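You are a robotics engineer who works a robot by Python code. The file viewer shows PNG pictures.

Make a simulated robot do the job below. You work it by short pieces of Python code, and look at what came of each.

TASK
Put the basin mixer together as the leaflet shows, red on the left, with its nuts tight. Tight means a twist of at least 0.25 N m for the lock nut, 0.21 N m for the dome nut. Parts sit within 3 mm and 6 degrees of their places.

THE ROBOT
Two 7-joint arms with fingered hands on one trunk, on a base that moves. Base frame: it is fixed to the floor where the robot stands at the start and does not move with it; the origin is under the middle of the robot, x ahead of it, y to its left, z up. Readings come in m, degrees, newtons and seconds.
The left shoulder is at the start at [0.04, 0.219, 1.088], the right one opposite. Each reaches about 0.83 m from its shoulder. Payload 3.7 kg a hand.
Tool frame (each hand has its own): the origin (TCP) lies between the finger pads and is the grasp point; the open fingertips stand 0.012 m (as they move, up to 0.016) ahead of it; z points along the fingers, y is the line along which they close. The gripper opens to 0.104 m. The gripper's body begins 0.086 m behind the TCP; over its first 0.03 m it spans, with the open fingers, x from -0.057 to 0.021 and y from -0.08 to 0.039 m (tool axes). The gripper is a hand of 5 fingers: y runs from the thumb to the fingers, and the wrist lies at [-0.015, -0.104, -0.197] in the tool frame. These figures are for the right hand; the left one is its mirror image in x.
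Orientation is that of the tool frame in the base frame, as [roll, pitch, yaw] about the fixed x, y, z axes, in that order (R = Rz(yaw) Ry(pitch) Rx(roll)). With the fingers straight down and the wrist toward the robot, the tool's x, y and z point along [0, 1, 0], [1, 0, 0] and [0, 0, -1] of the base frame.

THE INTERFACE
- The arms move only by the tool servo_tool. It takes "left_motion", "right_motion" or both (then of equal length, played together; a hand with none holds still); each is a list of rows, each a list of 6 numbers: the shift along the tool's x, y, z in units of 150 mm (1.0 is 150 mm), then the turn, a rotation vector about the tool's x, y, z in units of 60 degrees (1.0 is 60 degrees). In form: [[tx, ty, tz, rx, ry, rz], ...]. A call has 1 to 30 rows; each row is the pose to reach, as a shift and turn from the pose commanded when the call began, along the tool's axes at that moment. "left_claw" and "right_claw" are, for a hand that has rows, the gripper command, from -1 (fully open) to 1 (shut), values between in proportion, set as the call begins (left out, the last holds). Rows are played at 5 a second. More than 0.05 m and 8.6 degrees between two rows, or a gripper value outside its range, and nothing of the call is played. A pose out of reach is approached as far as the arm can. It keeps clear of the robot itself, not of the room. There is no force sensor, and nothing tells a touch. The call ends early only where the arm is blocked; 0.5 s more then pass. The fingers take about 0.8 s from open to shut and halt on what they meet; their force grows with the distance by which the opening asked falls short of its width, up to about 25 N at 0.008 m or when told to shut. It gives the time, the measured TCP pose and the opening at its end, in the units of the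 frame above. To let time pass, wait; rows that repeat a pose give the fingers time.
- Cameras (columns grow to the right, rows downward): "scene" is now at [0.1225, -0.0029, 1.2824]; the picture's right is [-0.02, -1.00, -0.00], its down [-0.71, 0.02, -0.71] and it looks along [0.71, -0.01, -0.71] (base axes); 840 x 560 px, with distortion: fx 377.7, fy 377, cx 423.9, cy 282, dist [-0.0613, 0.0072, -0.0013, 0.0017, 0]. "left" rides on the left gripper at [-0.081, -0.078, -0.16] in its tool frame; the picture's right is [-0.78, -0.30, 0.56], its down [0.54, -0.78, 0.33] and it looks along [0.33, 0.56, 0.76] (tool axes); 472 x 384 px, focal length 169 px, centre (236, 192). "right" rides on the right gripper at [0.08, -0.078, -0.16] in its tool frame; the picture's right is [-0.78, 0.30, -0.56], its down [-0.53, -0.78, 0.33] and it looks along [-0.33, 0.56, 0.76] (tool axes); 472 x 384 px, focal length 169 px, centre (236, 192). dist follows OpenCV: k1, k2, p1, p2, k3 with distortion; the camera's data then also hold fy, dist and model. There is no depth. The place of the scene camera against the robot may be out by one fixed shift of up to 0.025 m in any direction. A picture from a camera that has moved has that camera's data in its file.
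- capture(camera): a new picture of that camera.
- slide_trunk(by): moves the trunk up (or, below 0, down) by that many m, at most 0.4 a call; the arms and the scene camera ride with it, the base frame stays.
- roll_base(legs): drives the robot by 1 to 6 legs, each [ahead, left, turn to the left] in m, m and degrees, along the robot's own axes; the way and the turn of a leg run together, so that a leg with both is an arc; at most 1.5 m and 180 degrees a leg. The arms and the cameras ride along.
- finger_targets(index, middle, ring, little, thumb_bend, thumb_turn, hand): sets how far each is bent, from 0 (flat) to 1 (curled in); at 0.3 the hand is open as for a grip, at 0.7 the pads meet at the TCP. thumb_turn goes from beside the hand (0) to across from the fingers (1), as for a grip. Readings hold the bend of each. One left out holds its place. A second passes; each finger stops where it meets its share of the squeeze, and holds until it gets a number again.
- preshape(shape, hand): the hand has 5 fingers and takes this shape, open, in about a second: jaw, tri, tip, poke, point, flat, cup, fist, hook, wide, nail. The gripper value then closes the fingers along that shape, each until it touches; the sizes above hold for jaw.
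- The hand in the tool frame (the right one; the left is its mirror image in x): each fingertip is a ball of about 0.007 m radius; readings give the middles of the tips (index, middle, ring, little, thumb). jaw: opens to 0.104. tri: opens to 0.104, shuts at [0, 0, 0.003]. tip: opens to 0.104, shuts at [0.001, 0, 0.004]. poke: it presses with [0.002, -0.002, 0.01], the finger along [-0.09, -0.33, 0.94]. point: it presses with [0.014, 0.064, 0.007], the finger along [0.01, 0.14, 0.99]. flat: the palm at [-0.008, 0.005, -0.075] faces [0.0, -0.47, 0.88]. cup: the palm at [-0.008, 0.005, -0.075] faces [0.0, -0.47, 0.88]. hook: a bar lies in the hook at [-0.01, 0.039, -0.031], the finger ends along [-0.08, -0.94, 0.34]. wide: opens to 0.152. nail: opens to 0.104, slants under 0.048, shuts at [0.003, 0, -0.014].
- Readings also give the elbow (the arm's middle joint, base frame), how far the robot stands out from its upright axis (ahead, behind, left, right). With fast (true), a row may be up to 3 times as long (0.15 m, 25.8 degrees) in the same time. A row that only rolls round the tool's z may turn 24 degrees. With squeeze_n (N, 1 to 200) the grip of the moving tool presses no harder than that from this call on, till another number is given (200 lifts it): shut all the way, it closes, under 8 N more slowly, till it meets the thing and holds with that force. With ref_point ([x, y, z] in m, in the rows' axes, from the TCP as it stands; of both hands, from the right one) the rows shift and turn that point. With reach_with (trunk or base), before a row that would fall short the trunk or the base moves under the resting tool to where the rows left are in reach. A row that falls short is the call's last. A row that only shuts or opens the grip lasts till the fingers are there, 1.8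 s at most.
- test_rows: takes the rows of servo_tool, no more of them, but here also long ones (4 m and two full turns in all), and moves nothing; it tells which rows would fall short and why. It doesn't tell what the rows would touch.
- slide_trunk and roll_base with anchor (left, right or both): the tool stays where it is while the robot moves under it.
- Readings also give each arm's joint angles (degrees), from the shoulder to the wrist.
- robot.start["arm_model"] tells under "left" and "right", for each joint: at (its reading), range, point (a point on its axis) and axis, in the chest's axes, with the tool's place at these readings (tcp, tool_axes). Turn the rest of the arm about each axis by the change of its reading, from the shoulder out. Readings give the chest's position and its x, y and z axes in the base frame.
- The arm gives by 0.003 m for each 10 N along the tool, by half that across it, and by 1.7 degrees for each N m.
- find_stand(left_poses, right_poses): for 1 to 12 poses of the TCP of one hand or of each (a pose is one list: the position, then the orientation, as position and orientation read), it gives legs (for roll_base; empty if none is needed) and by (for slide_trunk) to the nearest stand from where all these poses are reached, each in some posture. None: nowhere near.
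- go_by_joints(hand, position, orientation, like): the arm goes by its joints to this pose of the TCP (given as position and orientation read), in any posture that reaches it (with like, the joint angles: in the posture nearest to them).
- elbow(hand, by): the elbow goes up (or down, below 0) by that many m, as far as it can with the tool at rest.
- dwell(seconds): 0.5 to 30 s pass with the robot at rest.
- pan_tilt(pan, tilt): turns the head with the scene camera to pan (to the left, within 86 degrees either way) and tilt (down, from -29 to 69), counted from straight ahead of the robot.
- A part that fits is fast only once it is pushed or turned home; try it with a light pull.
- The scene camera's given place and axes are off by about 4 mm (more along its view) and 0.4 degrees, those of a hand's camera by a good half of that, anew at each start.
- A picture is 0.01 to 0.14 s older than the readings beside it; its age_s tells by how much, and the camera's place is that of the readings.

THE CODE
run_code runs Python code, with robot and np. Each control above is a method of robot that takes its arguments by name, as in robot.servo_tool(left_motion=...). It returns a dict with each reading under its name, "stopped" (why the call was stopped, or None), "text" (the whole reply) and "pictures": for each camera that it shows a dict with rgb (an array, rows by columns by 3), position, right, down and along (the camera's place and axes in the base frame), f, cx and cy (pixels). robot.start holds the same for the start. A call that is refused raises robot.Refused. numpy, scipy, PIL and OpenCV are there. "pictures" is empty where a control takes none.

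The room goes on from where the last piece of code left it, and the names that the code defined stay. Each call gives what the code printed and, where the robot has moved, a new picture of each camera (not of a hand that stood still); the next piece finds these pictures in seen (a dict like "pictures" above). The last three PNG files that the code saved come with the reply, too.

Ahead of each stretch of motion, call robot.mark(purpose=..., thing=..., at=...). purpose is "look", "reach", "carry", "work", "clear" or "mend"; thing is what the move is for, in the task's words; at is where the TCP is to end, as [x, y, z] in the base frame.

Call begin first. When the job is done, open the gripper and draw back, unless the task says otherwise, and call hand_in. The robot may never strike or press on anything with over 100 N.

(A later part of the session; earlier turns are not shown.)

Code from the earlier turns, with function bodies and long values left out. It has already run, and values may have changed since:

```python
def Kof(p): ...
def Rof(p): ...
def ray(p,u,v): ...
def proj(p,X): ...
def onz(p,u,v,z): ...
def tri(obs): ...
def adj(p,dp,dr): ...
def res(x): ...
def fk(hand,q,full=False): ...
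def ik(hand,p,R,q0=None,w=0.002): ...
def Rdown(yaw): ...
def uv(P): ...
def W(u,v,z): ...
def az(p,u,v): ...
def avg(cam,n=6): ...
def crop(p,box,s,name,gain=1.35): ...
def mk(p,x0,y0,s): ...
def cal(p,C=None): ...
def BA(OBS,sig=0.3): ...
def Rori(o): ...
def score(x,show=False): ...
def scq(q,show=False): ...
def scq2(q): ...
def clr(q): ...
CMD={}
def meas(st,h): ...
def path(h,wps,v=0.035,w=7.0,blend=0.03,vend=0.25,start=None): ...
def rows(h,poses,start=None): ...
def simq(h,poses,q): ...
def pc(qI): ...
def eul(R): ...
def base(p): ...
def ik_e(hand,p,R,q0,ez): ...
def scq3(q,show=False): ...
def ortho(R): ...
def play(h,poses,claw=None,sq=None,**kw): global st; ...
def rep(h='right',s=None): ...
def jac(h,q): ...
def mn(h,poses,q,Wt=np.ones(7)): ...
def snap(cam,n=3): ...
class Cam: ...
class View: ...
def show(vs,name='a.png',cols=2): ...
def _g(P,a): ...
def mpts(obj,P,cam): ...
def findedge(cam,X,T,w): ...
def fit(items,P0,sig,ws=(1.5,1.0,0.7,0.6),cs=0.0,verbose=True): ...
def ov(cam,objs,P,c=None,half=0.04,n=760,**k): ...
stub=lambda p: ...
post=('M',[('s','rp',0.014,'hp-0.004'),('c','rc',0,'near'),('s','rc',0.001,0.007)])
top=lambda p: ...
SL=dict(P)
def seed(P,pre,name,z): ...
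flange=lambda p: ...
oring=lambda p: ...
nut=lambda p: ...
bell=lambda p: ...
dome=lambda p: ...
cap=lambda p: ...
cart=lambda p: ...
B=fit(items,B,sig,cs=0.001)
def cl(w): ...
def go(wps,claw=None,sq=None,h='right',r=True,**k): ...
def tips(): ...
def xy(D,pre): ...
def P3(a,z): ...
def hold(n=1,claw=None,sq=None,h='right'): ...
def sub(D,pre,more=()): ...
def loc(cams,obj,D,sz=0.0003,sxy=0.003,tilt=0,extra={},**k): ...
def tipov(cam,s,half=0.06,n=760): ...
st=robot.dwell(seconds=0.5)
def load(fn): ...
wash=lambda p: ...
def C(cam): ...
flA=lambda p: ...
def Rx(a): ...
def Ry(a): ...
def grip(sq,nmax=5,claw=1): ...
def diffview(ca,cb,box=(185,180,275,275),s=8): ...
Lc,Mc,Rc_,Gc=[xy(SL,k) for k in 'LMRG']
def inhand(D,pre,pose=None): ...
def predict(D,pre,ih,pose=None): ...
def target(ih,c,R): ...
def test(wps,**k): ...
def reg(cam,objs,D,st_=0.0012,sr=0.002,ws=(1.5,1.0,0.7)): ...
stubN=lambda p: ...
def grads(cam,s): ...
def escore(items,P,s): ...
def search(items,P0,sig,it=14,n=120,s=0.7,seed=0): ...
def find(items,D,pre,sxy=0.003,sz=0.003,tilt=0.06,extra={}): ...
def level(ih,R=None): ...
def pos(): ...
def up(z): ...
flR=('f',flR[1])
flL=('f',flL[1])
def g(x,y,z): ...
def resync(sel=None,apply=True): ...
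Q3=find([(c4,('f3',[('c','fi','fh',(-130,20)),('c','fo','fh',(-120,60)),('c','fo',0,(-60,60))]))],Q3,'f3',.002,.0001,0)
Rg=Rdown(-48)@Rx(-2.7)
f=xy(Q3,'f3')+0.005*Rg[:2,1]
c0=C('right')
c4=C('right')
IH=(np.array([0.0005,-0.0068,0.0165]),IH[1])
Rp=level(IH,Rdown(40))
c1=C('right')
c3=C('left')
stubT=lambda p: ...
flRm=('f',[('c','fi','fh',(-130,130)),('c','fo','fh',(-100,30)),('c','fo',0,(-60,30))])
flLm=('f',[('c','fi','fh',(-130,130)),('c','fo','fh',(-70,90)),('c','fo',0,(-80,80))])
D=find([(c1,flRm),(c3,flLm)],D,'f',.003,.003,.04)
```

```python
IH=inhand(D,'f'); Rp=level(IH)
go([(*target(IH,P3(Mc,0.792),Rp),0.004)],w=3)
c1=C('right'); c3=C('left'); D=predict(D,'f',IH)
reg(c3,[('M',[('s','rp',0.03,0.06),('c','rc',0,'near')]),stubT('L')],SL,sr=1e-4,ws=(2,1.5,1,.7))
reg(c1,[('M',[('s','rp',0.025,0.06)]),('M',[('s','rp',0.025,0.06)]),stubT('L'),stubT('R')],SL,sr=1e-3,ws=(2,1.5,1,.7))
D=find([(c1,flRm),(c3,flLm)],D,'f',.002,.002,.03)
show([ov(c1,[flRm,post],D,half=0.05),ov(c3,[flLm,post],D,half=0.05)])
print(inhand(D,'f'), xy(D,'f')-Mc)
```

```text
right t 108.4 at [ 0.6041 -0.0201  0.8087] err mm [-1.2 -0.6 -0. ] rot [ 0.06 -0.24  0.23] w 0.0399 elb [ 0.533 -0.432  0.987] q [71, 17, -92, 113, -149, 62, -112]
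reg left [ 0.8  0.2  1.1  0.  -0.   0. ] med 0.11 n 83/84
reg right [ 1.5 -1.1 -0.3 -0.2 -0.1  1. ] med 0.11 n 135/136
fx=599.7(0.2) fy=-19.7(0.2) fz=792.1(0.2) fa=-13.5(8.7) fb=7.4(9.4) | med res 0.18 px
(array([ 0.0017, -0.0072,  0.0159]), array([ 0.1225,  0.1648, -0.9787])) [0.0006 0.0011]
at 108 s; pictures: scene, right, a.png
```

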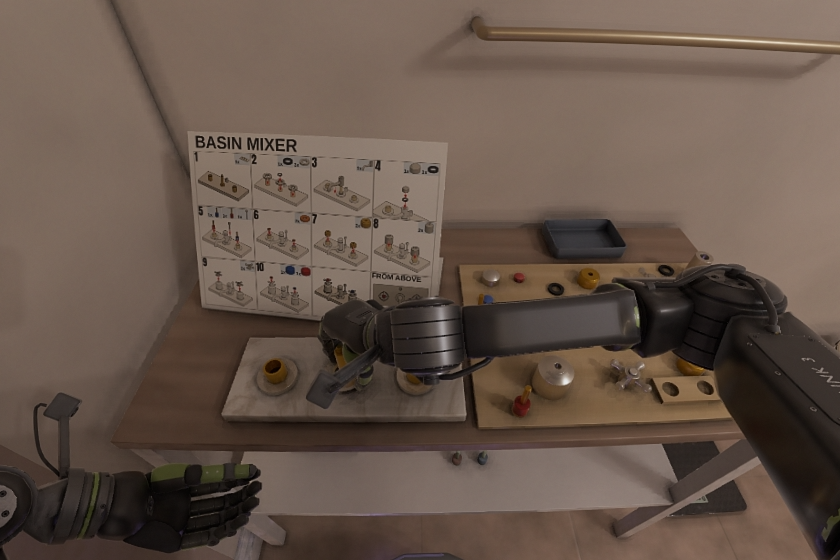

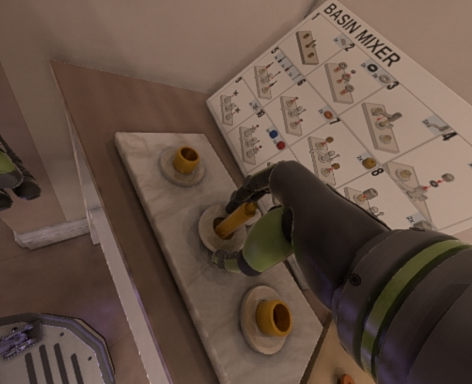

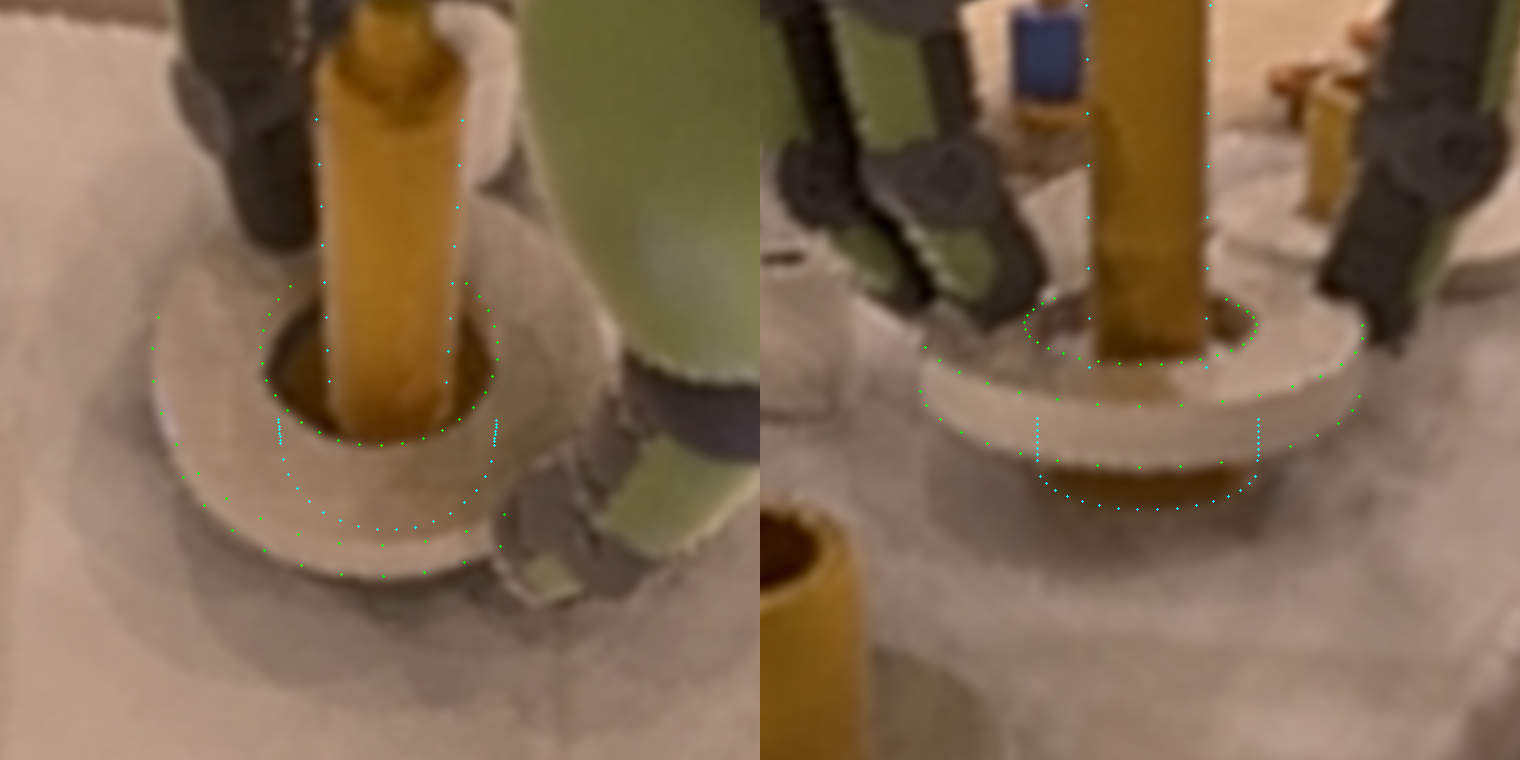

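```python
IH=inhand(D,'f'); Rp=CMD['right'][1]
go([(*target(IH,P3(Mc,0.7905),Rp),0.0015),(*target(IH,P3(Mc,0.7803),Rp),0.003)])
c1=C('right'); c3=C('left'); D=predict(D,'f',IH)
show([ov(c1,[flRm],D,half=0.05),ov(c3,[flLm],D,half=0.05)])
```

```text
right t 110.0 at [ 0.6034 -0.0211  0.7983] err mm [-1.3 -0.5  1.4] rot [ 0.06 -0.24  0.23] w 0.0395 elb [ 0.532 -0.43   0.98 ] q [70, 17, -92, 112, -151, 61, -111]
at 110 s; pictures: scene, right, a.png
```

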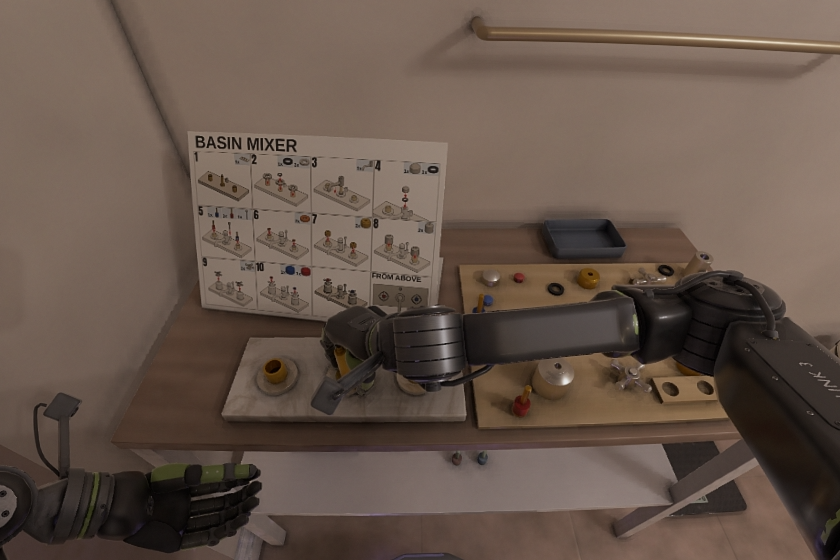

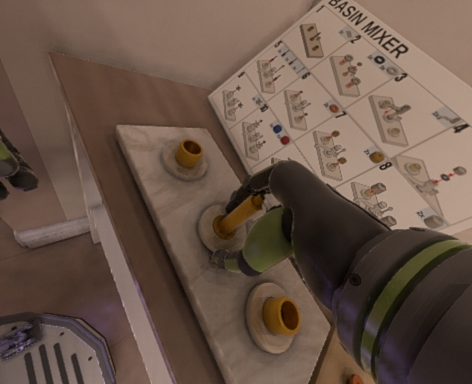

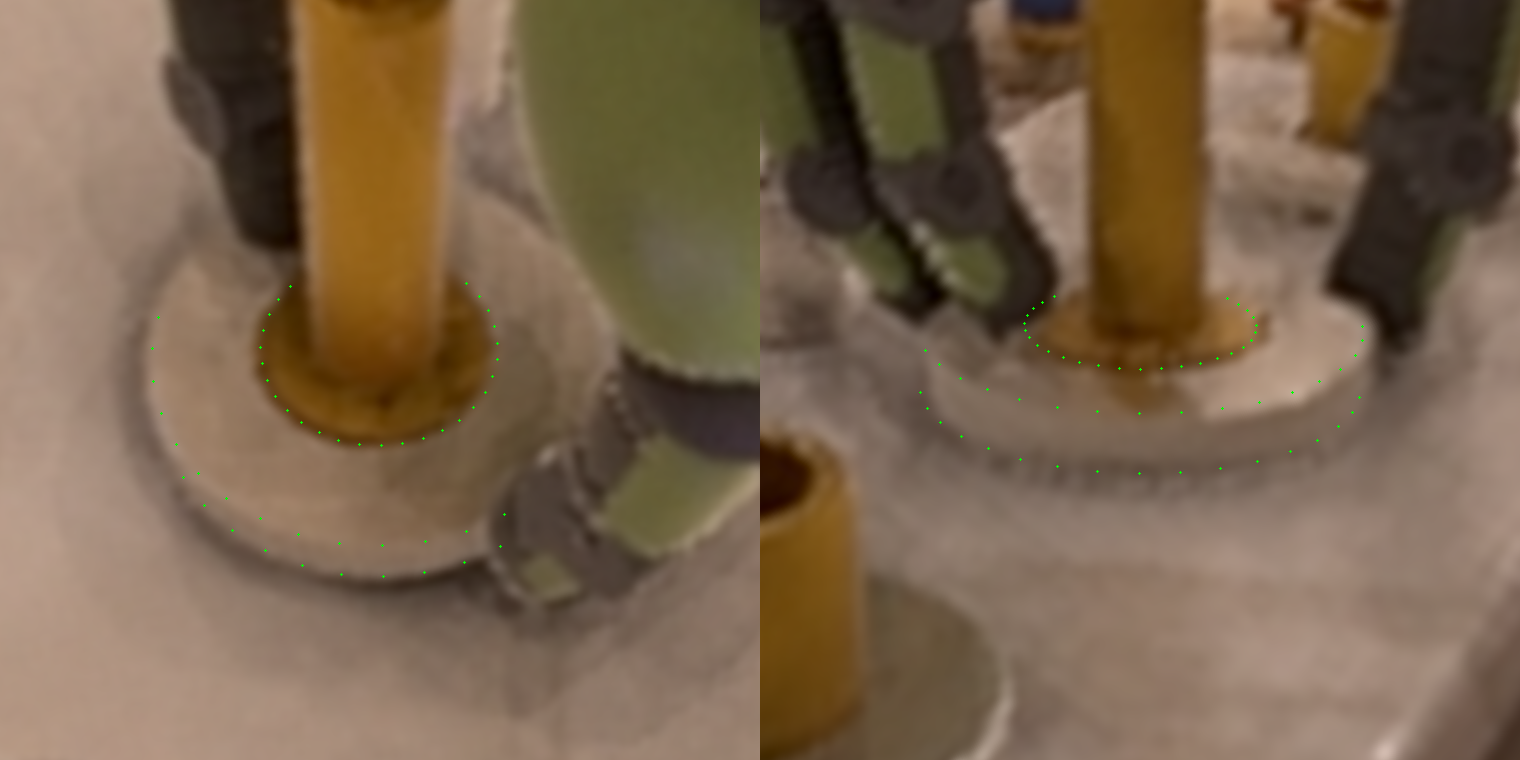

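```python
robot.mark(purpose="clear",thing="flange",at=base(up(0.89)))
hold(2,claw=cl(0.060))
f=xy(B,'o1')
robot.mark(purpose="reach",thing="O-ring",at=base(P3(f,0.77)))
Rg=Rdown(0)
go([(up(0.885),None,0.025),((0.63,-0.07,0.90),None,0.03),(P3(f+[-0.02,0.03],0.88),Rg,0.04),(P3(f,0.84),None,0.03)])
st=robot.preshape(shape='nail',hand='right'); print(tips(),st['right_grip_width'])
go([(P3(f,0.805),None,0.012)],claw=cl(0.039),sq=20); print(tips(),st['right_bend'])
c1=C('right'); c2=C('scene'); c3=C('left')
s_t=tips()[[0,4]]
show([ov(c1,[oring('o1')],B,half=0.06),tipov(c2,meas(st,'right'),0.06),tipov(c3,meas(st,'right'),0.06),View(c3,P3(Mc,0.81),0.06)])
```

```text
right t 111.5 at [ 0.604  -0.0207  0.7993] err mm [-0.7 -0.1  2.4] rot [-0.07 -0.09  0.15] w 0.0676 elb [ 0.532 -0.43   0.981] q [70, 17, -92, 112, -150, 62, -112]
right t 116.3 at [ 0.7828 -0.3818  0.8412] err mm [-0.8  0.3  1.2] rot [ 0.  -0.1  0.3] w 0.0615 elb [ 0.457 -0.59   1.05 ] q [80, 51, -84, 95, -125, 63, -129]
[[ 0.0015  0.057   0.0028]
 [-0.0095 -0.002  -0.042 ]
 [-0.0247 -0.0072 -0.0552]
 [-0.036  -0.0079 -0.0622]
 [ 0.0002 -0.0588  0.0024]] 0.0965
right t 119.0 at [ 0.7831 -0.3822  0.8041] err mm [-0.6 -0.  -0.9] rot [ 0.  -0.1  0.3] w 0.0401 elb [ 0.454 -0.588  1.034] q [76, 50, -85, 94, -129, 59, -127]
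[[ 0.0011  0.0258 -0.0136]
 [-0.0085 -0.0038 -0.0468]
 [-0.0247 -0.0072 -0.0552]
 [-0.036  -0.0079 -0.0622]
 [ 0.0005 -0.0273 -0.0151]] [0.66, 0.93, 0.95, 0.96, 0.44, 1.0]
at 119 s; pictures: scene, right, a.png
```

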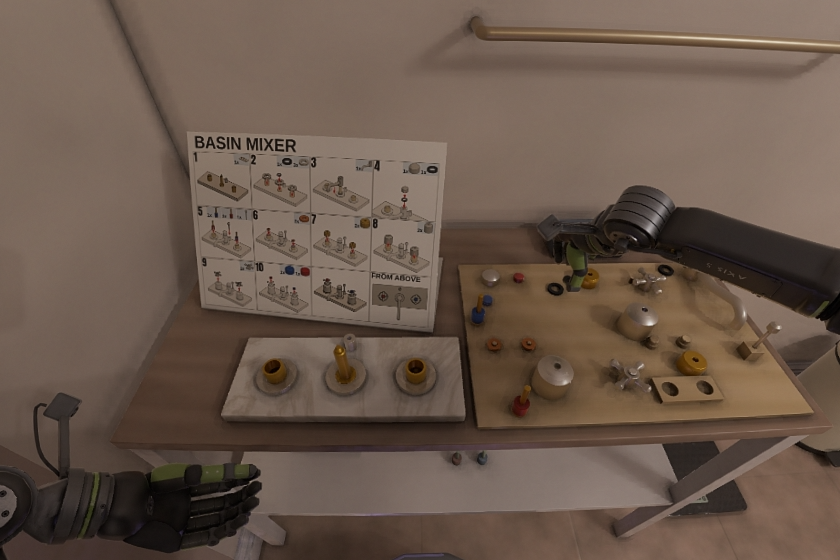

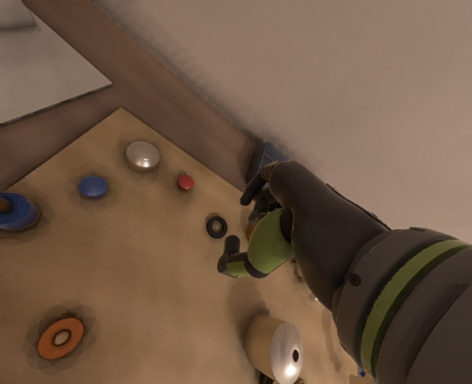

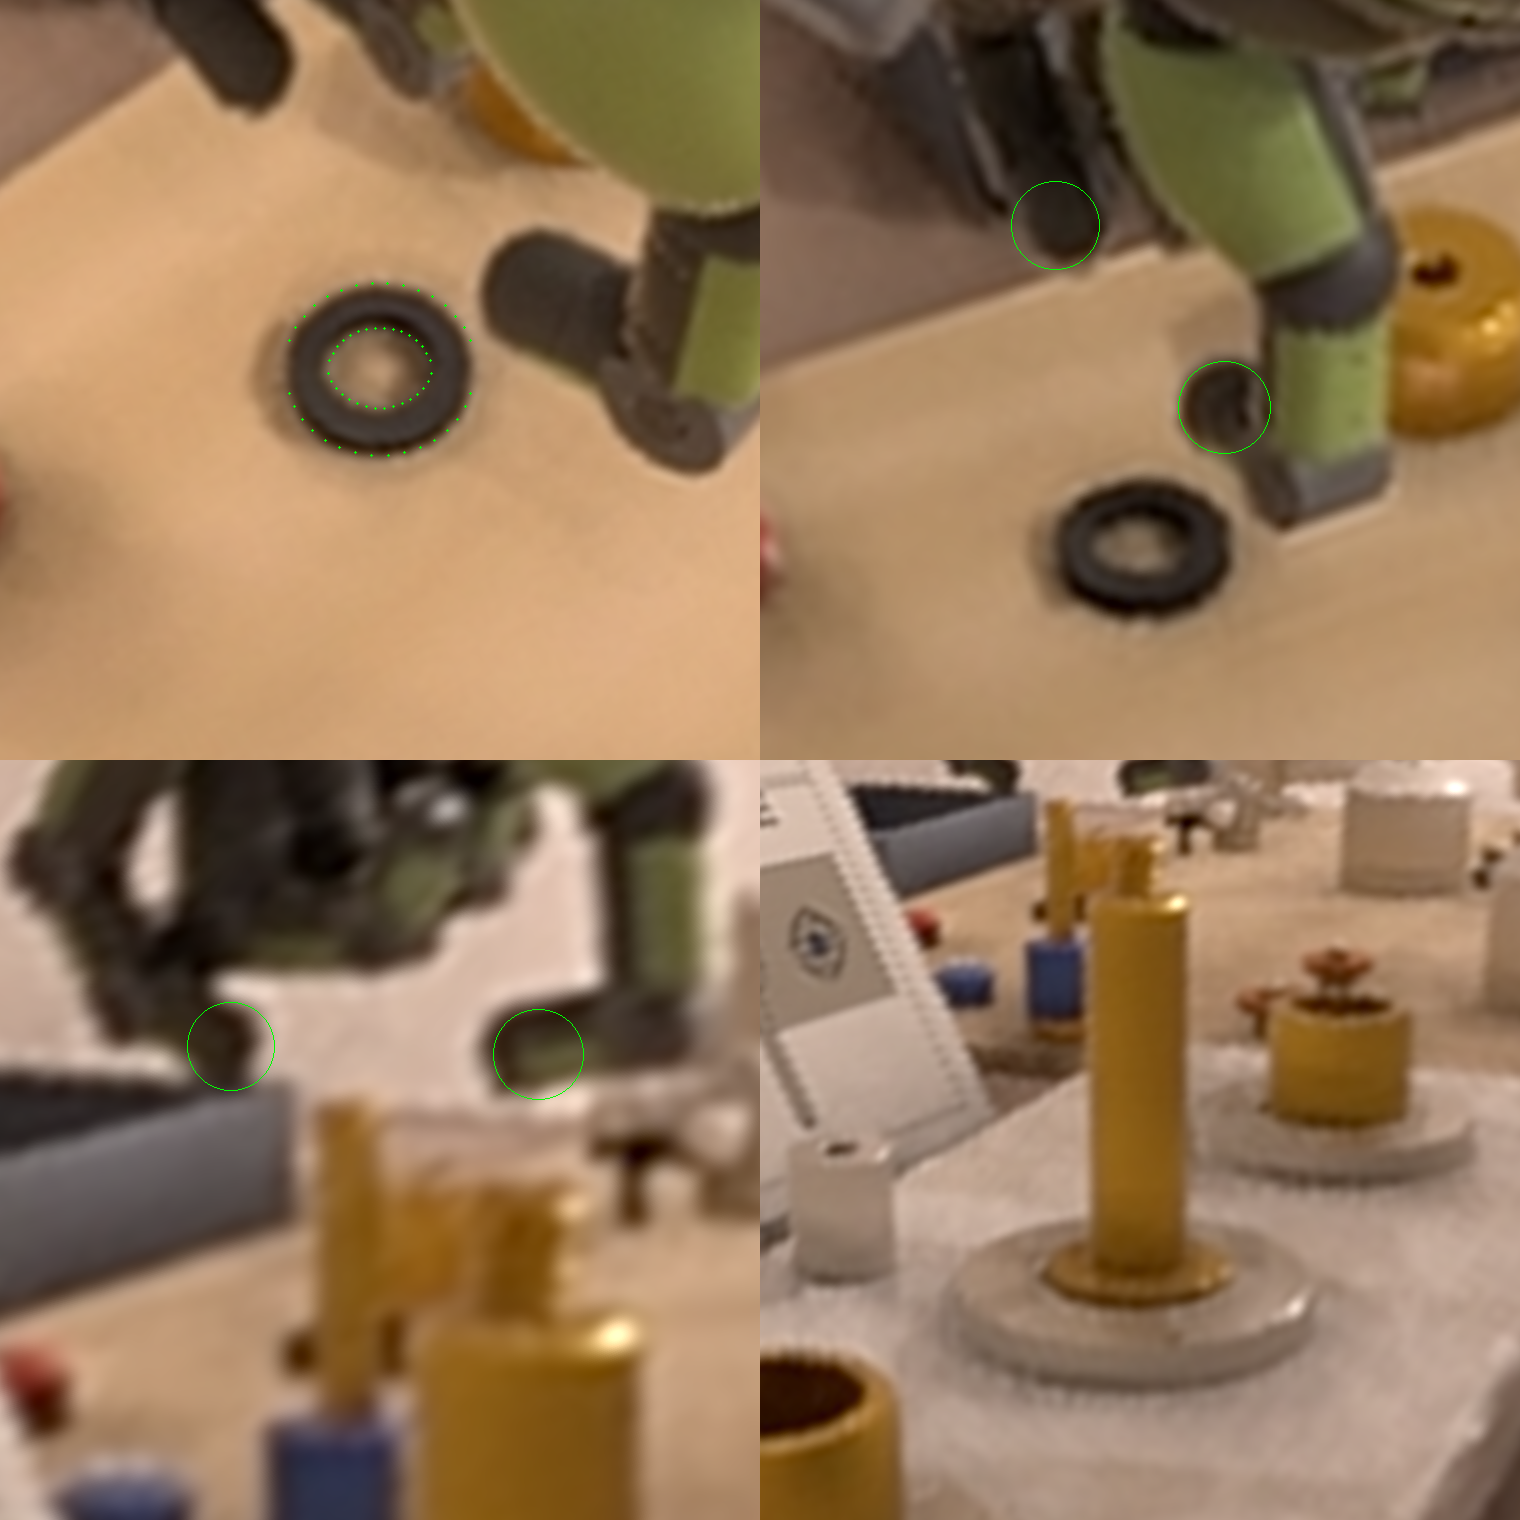

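```python
reg(c1,[cap('kb'),cap('kr_'),dome('d'),wash('w2')],B,sr=1e-4)
Q=find([(c1,oring('o1'))],B,'o1',.0015,.0001,0,extra=dict(oo=.001,oi=.001,oh=.003))
f=xy(Q,'o1')+[0.0008+0.0005,-0.0008]
go([(P3(f,0.77),None,0.012),(P3(f,0.7590),None,0.004)]); print(tips()[[0,4]])
ca=C('right')
grip(5); rep()
c0=C('right')
robot.mark(purpose="carry",thing="O-ring",at=base(P3(Mc,0.835)))
go([(P3(f,0.785),None,0.008)]); print(tips()[[0,4]])
c4=C('right'); c2=C('scene')
show(diffview(ca,c0)+diffview(c4,c4)[:1]+[View(c2,pos()+[0,0,.01],0.04)])
```

```text
reg right [-0.1  0.1  0.4 -0.  -0.   0. ] med 0.29 n 110/128
o1x=783.7(0.4) o1y=-381.8(0.4) o1z=764.5(0.1) oo=14.4(0.2) oi=8.3(0.2) oh=8.3(1.8) | med res 0.10 px
right t 121.0 at [ 0.7847 -0.3823  0.762 ] err mm [-0.3  0.3  3. ] rot [ 0.  -0.4  0.2] w 0.0401 elb [ 0.455 -0.577  1.016] q [71, 48, -87, 90, -133, 54, -125]
[[ 0.0011  0.0258 -0.0136]
 [ 0.0005 -0.0273 -0.0151]]
right t 122.3 at [ 0.7843 -0.3817  0.7615] err mm [-0.7  1.   2.5] rot [ 0.  -0.2  0.3] w 0.0245 elb [ 0.457 -0.578  1.017] q [71, 48, -87, 90, -133, 54, -125]
 w 0.0234
[[ 0.0024  0.0178 -0.0143]
 [-0.0086 -0.0043 -0.0544]
 [ 0.0028 -0.0198 -0.0151]]
right t 122.8 at [ 0.7843 -0.3821  0.7602] err mm [-0.7  0.5  1.2] rot [ 0.  -0.2  0.4] w 0.0234 elb [ 0.457 -0.576  1.015] q [71, 48, -87, 90, -133, 54, -125]
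right t 124.3 at [ 0.7844 -0.3815  0.7854] err mm [-0.6  1.2  0.4] rot [ 0.  -0.2  0.4] w 0.0231 elb [ 0.456 -0.585  1.029] q [74, 49, -86, 92, -130, 57, -126]
[[ 0.0024  0.0178 -0.0143]
 [ 0.0028 -0.0198 -0.0151]]
at 124 s; pictures: scene, right, a.png
```

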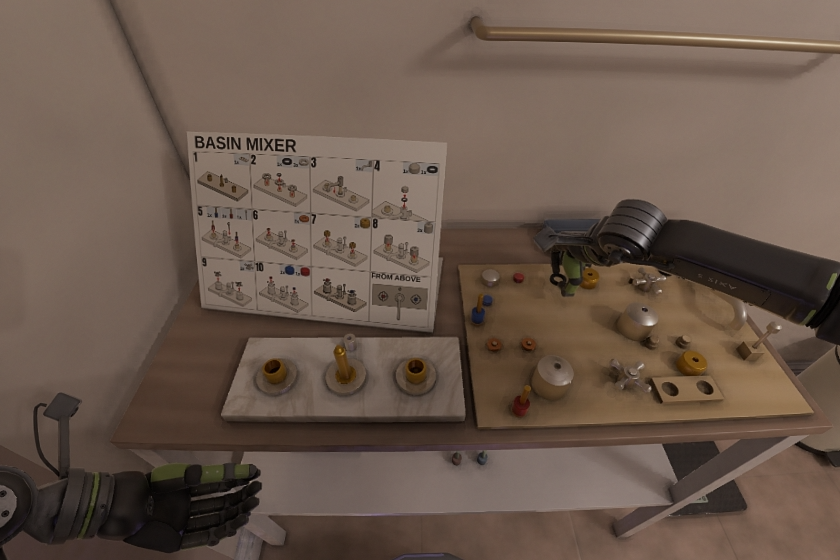

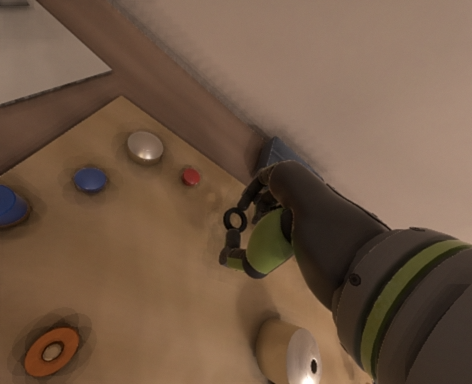

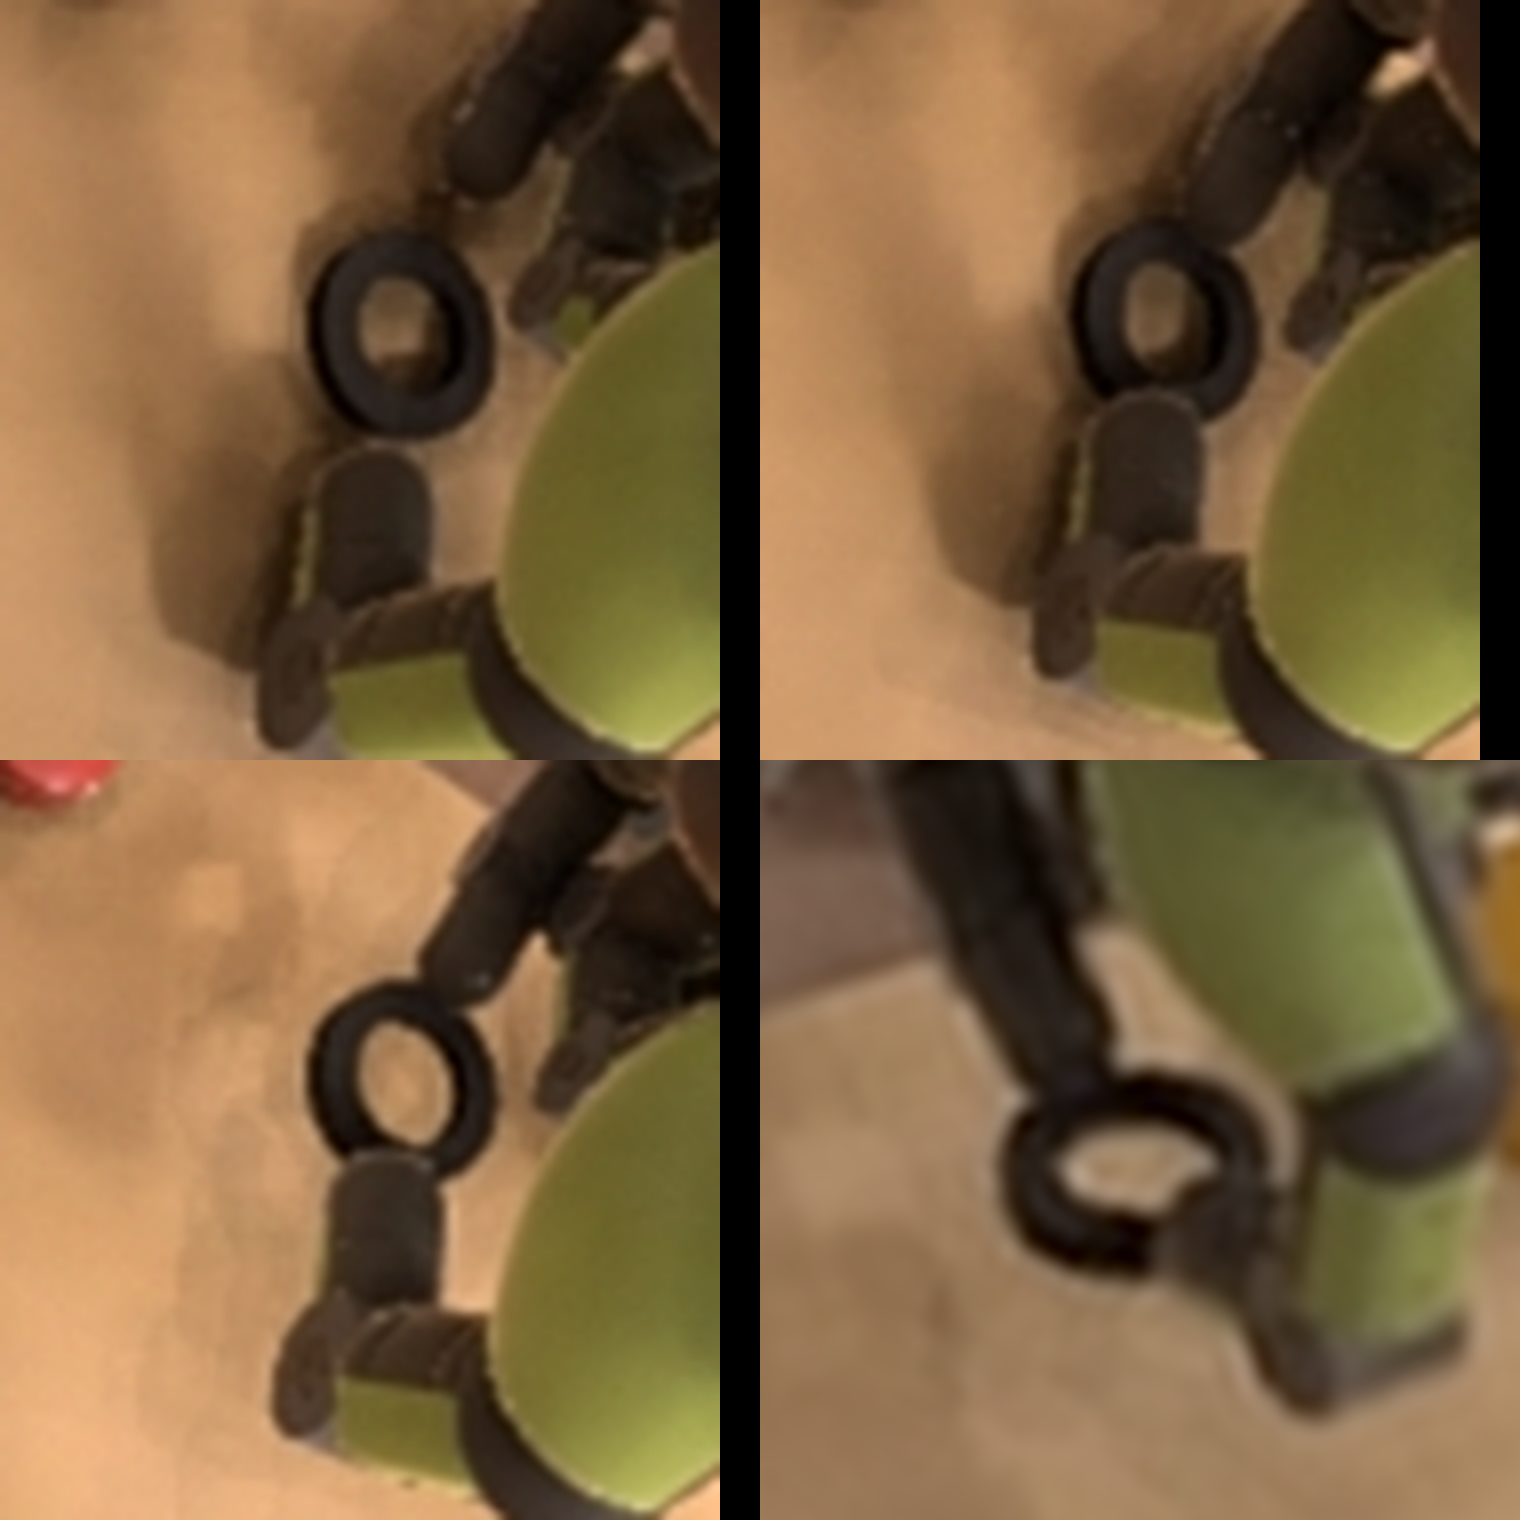

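```python
IH=(np.array([0.0012,-0.0006,-0.0050]),np.array([0,0,-1.]))
Rp=Rdown(24)
go([(P3(f+[-0.02,0.02],0.86),None,0.025),(P3(Mc+[0.01,-0.04],0.88),Rp,0.04),(*target(IH,P3(Mc,0.875),Rp),0.02),(*target(IH,P3(Mc,0.861),Rp),0.01)])
c1=C('right'); c3=C('left')
D=predict({**SL,**B},'o',IH)
show([ov(c1,[oring('o'),post],D,half=0.04),ov(c3,[oring('o'),post],D,half=0.04)])
```

```text
right t 128.9 at [ 0.5987 -0.0217  0.8567] err mm [-1.5 -0.   0.7] rot [ 0.26 -0.1   0.2 ] w 0.0229 elb [ 0.557 -0.367  1.039] q [81, 6, -89, 110, -134, 86, -101]
at 129 s; pictures: scene, right, a.png
```

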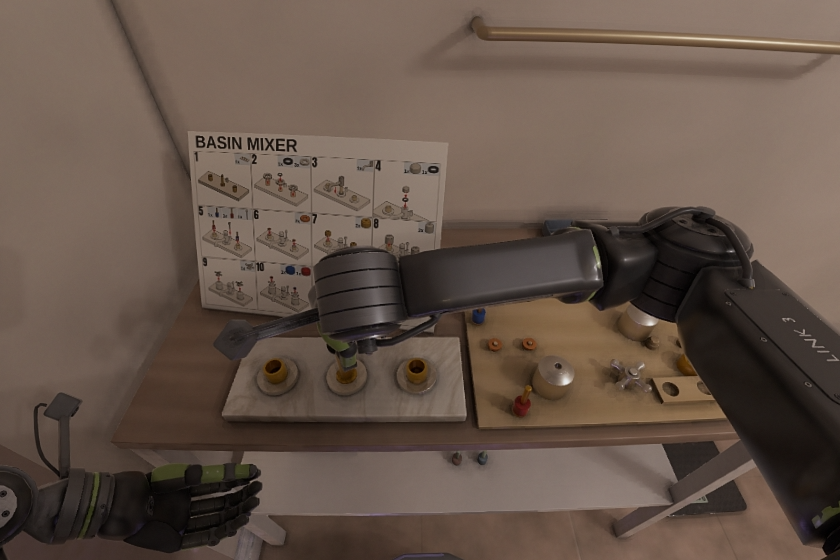

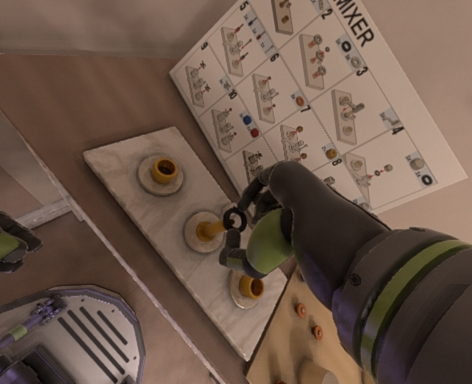

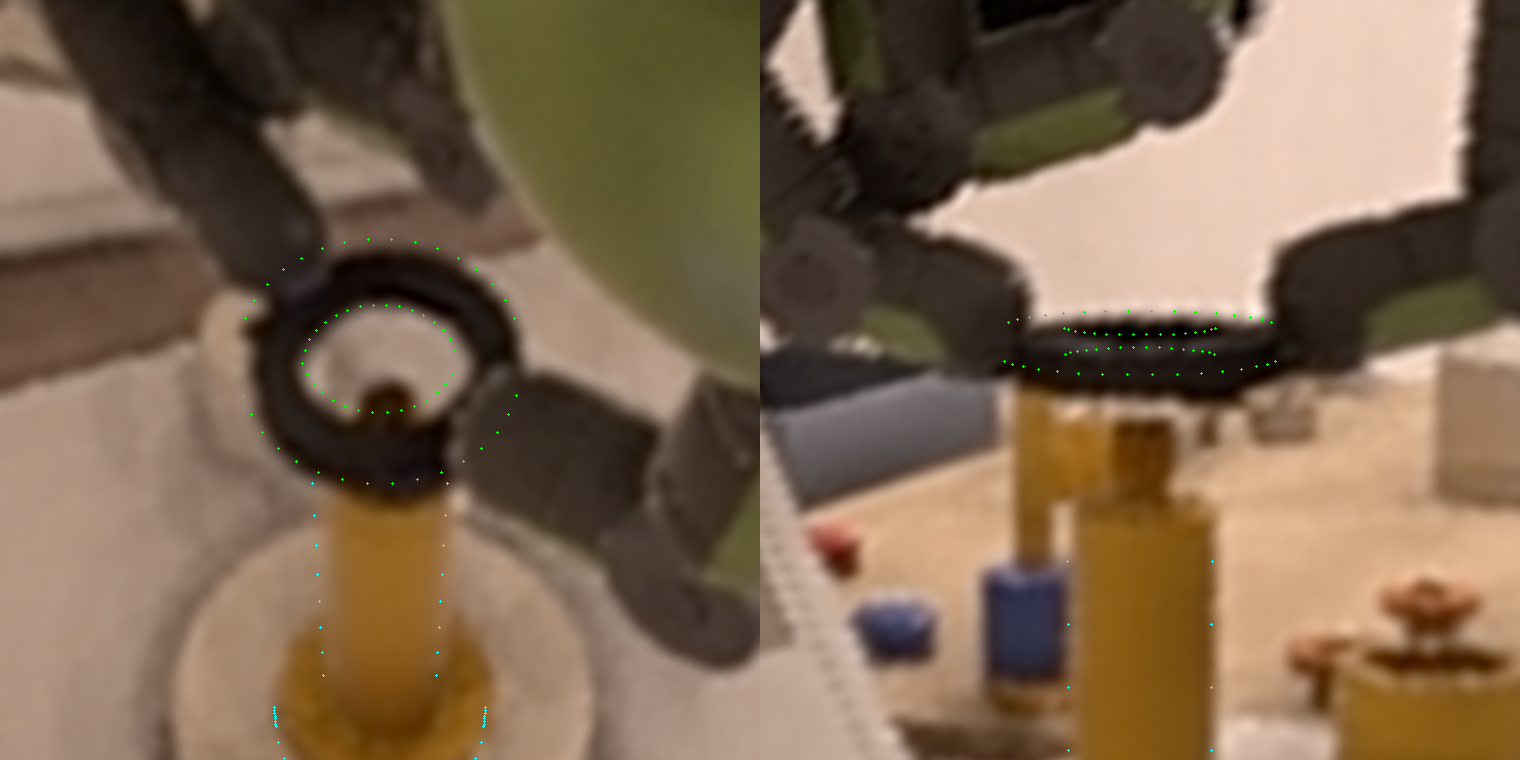

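```python
SL.update(fi=.0151,fo=.0289,fh=.0079)
flS=lambda p:(p,[('c','fo','fh',(-120,120)),('c','fo',0,'near')])
reg(c3,[('M',[('s','rp',0.02,0.06)]),flS('M'),stubT('L')],SL,sr=1e-4,ws=(2,1.5,1,.7))
reg(c1,[('M',[('s','rp',0.025,0.06),('c','rc','fh+.001',(-120,120))]),flS('M')],SL,sr=3e-4,ws=(2,1.5,1,.7))
oR=('o',[('c','oo','oh-.0015',(130,200)),('c','oo',.0015,(-80,10)),('c','oi','oh-.0015',(-90,50)),('c','oi',.0015,(100,260))])
oL=('o',[('c','oo-.001','oh-.0005',(125,235)),('c','oo-.001',.0005,(-60,60))])
D.update(oh=.006,oo=.014,oi=.0085); D['oz']-=0.0005
D=find([(c1,oR),(c3,oL)],D,'o',.0015,.0015,.02,extra=dict(oo=.0007,oi=.0007,oh=.001))
v1=ov(c1,[oR,post,flS('M')],D,half=0.04); v2=ov(c3,[oL,post],D,half=0.04)
for z in (0.848,0.857): v2.dots([P3(Mc,z)],(255,0,0),2); v1.dots([P3(Mc,z)],(255,0,0),2)
show([v1,v2]); print(inhand(D,'o'), xy(D,'o')-Mc)
```

```text
reg left [ 0.4  0.2  1.   0.  -0.  -0. ] med 0.10 n 107/109
reg right [ 1.1  0.   0.4  0.  -0.   0. ] med 0.38 n 79/82
ox=599.8(0.2) oy=-21.4(0.1) oz=861.3(0.2) oa=-4.6(11.7) ob=26.3(13.7) oo=14.4(0.2) oi=8.6(0.2) oh=6.0(0.3) | med res 0.10 px
(array([ 0.0004, -0.0002, -0.0053]), array([ 0.0259,  0.0066, -0.9996])) [ 0.0007 -0.0006]
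at 129 s; pictures: a.png
```

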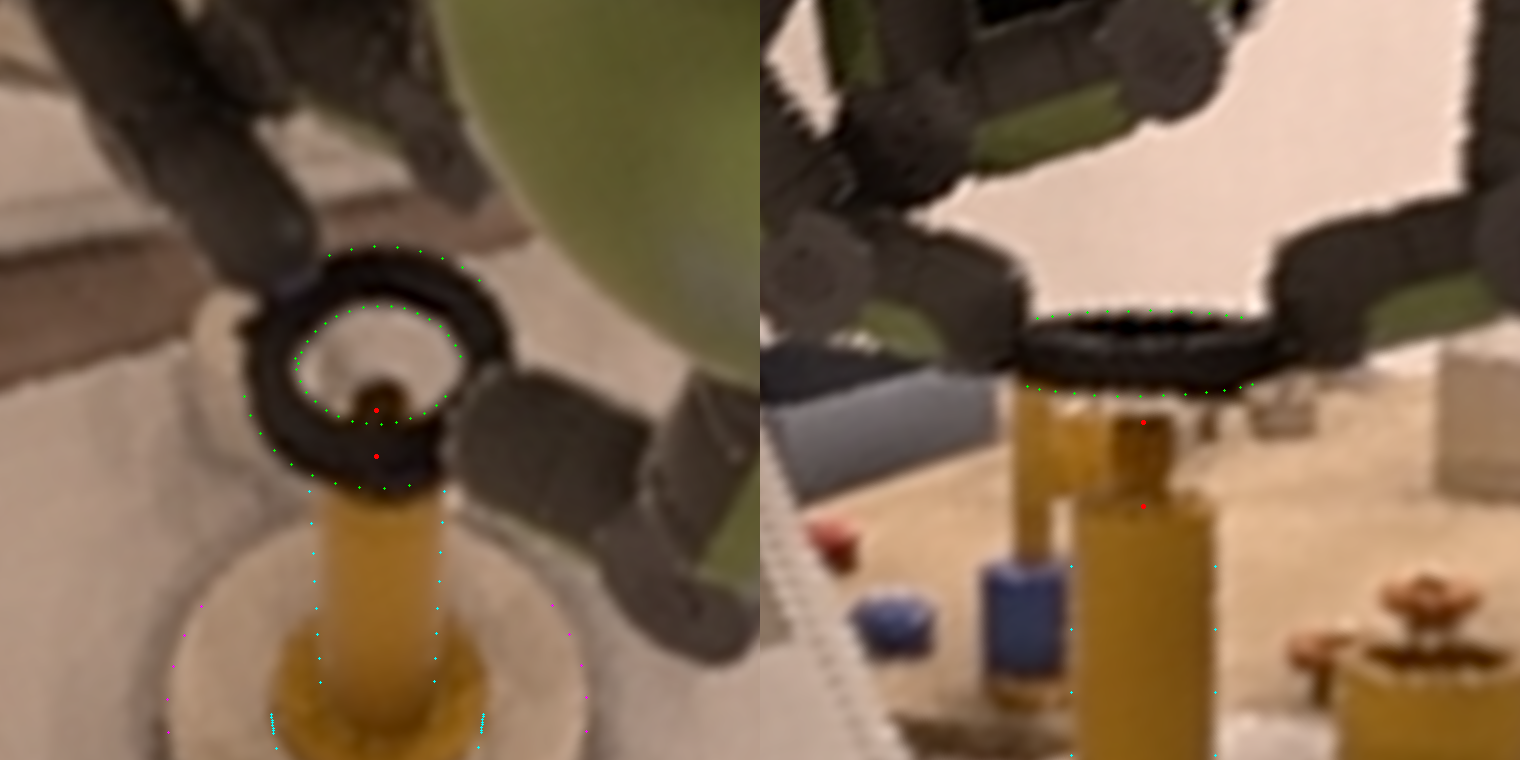

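```python
B.update({k:D[k] for k in ('oo','oi','oh')})
D['oy']+=0.0005
IH=inhand(D,'o')
go([(*target(IH,P3(Mc,0.852),Rp),0.005),(*target(IH,P3(Mc,0.837),Rp),0.004)])
c1=C('right'); c3=C('left')
show([View(c1,P3(Mc,0.84),0.04),View(c3,P3(Mc,0.84),0.04)])
```

```text
right t 130.9 at [ 0.5999 -0.0216  0.8327] err mm [ 0.5 -0.1  1. ] rot [ 0.26 -0.1   0.2 ] w 0.0232 elb [ 0.559 -0.367  1.028] q [79, 6, -91, 109, -138, 84, -100]
at 131 s; pictures: scene, right, a.png
```

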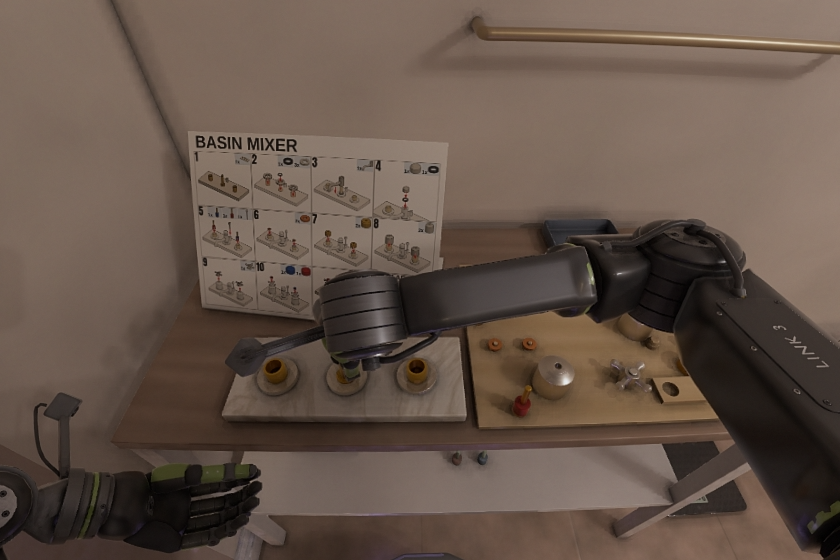

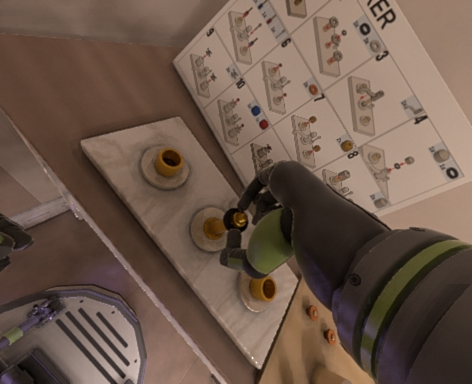

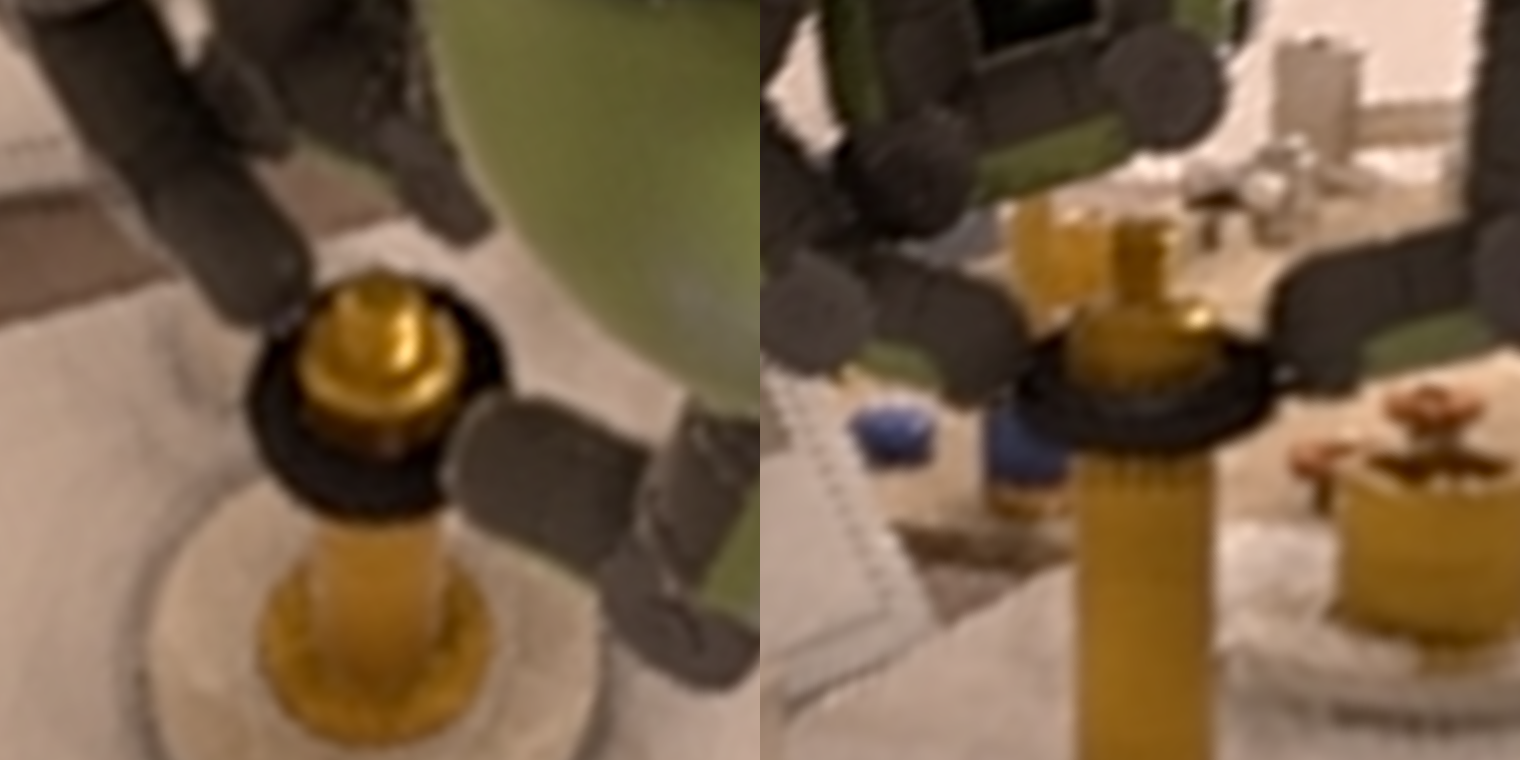

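```python
robot.mark(purpose="clear",thing="O-ring",at=base(up(0.88)))
hold(2,claw=cl(0.040))
c1=C('right'); c3=C('left')
show([View(c1,P3(Mc,0.82),0.055),View(c3,P3(Mc,0.82),0.055)])
```

```text
right t 132.4 at [ 0.6001 -0.0217  0.8327] err mm [ 0.7 -0.1  1. ] rot [ 0.26 -0.1   0.2 ] w 0.0405 elb [ 0.559 -0.367  1.028] q [79, 6, -91, 109, -138, 84, -100]
at 132 s; pictures: scene, right, a.png
```

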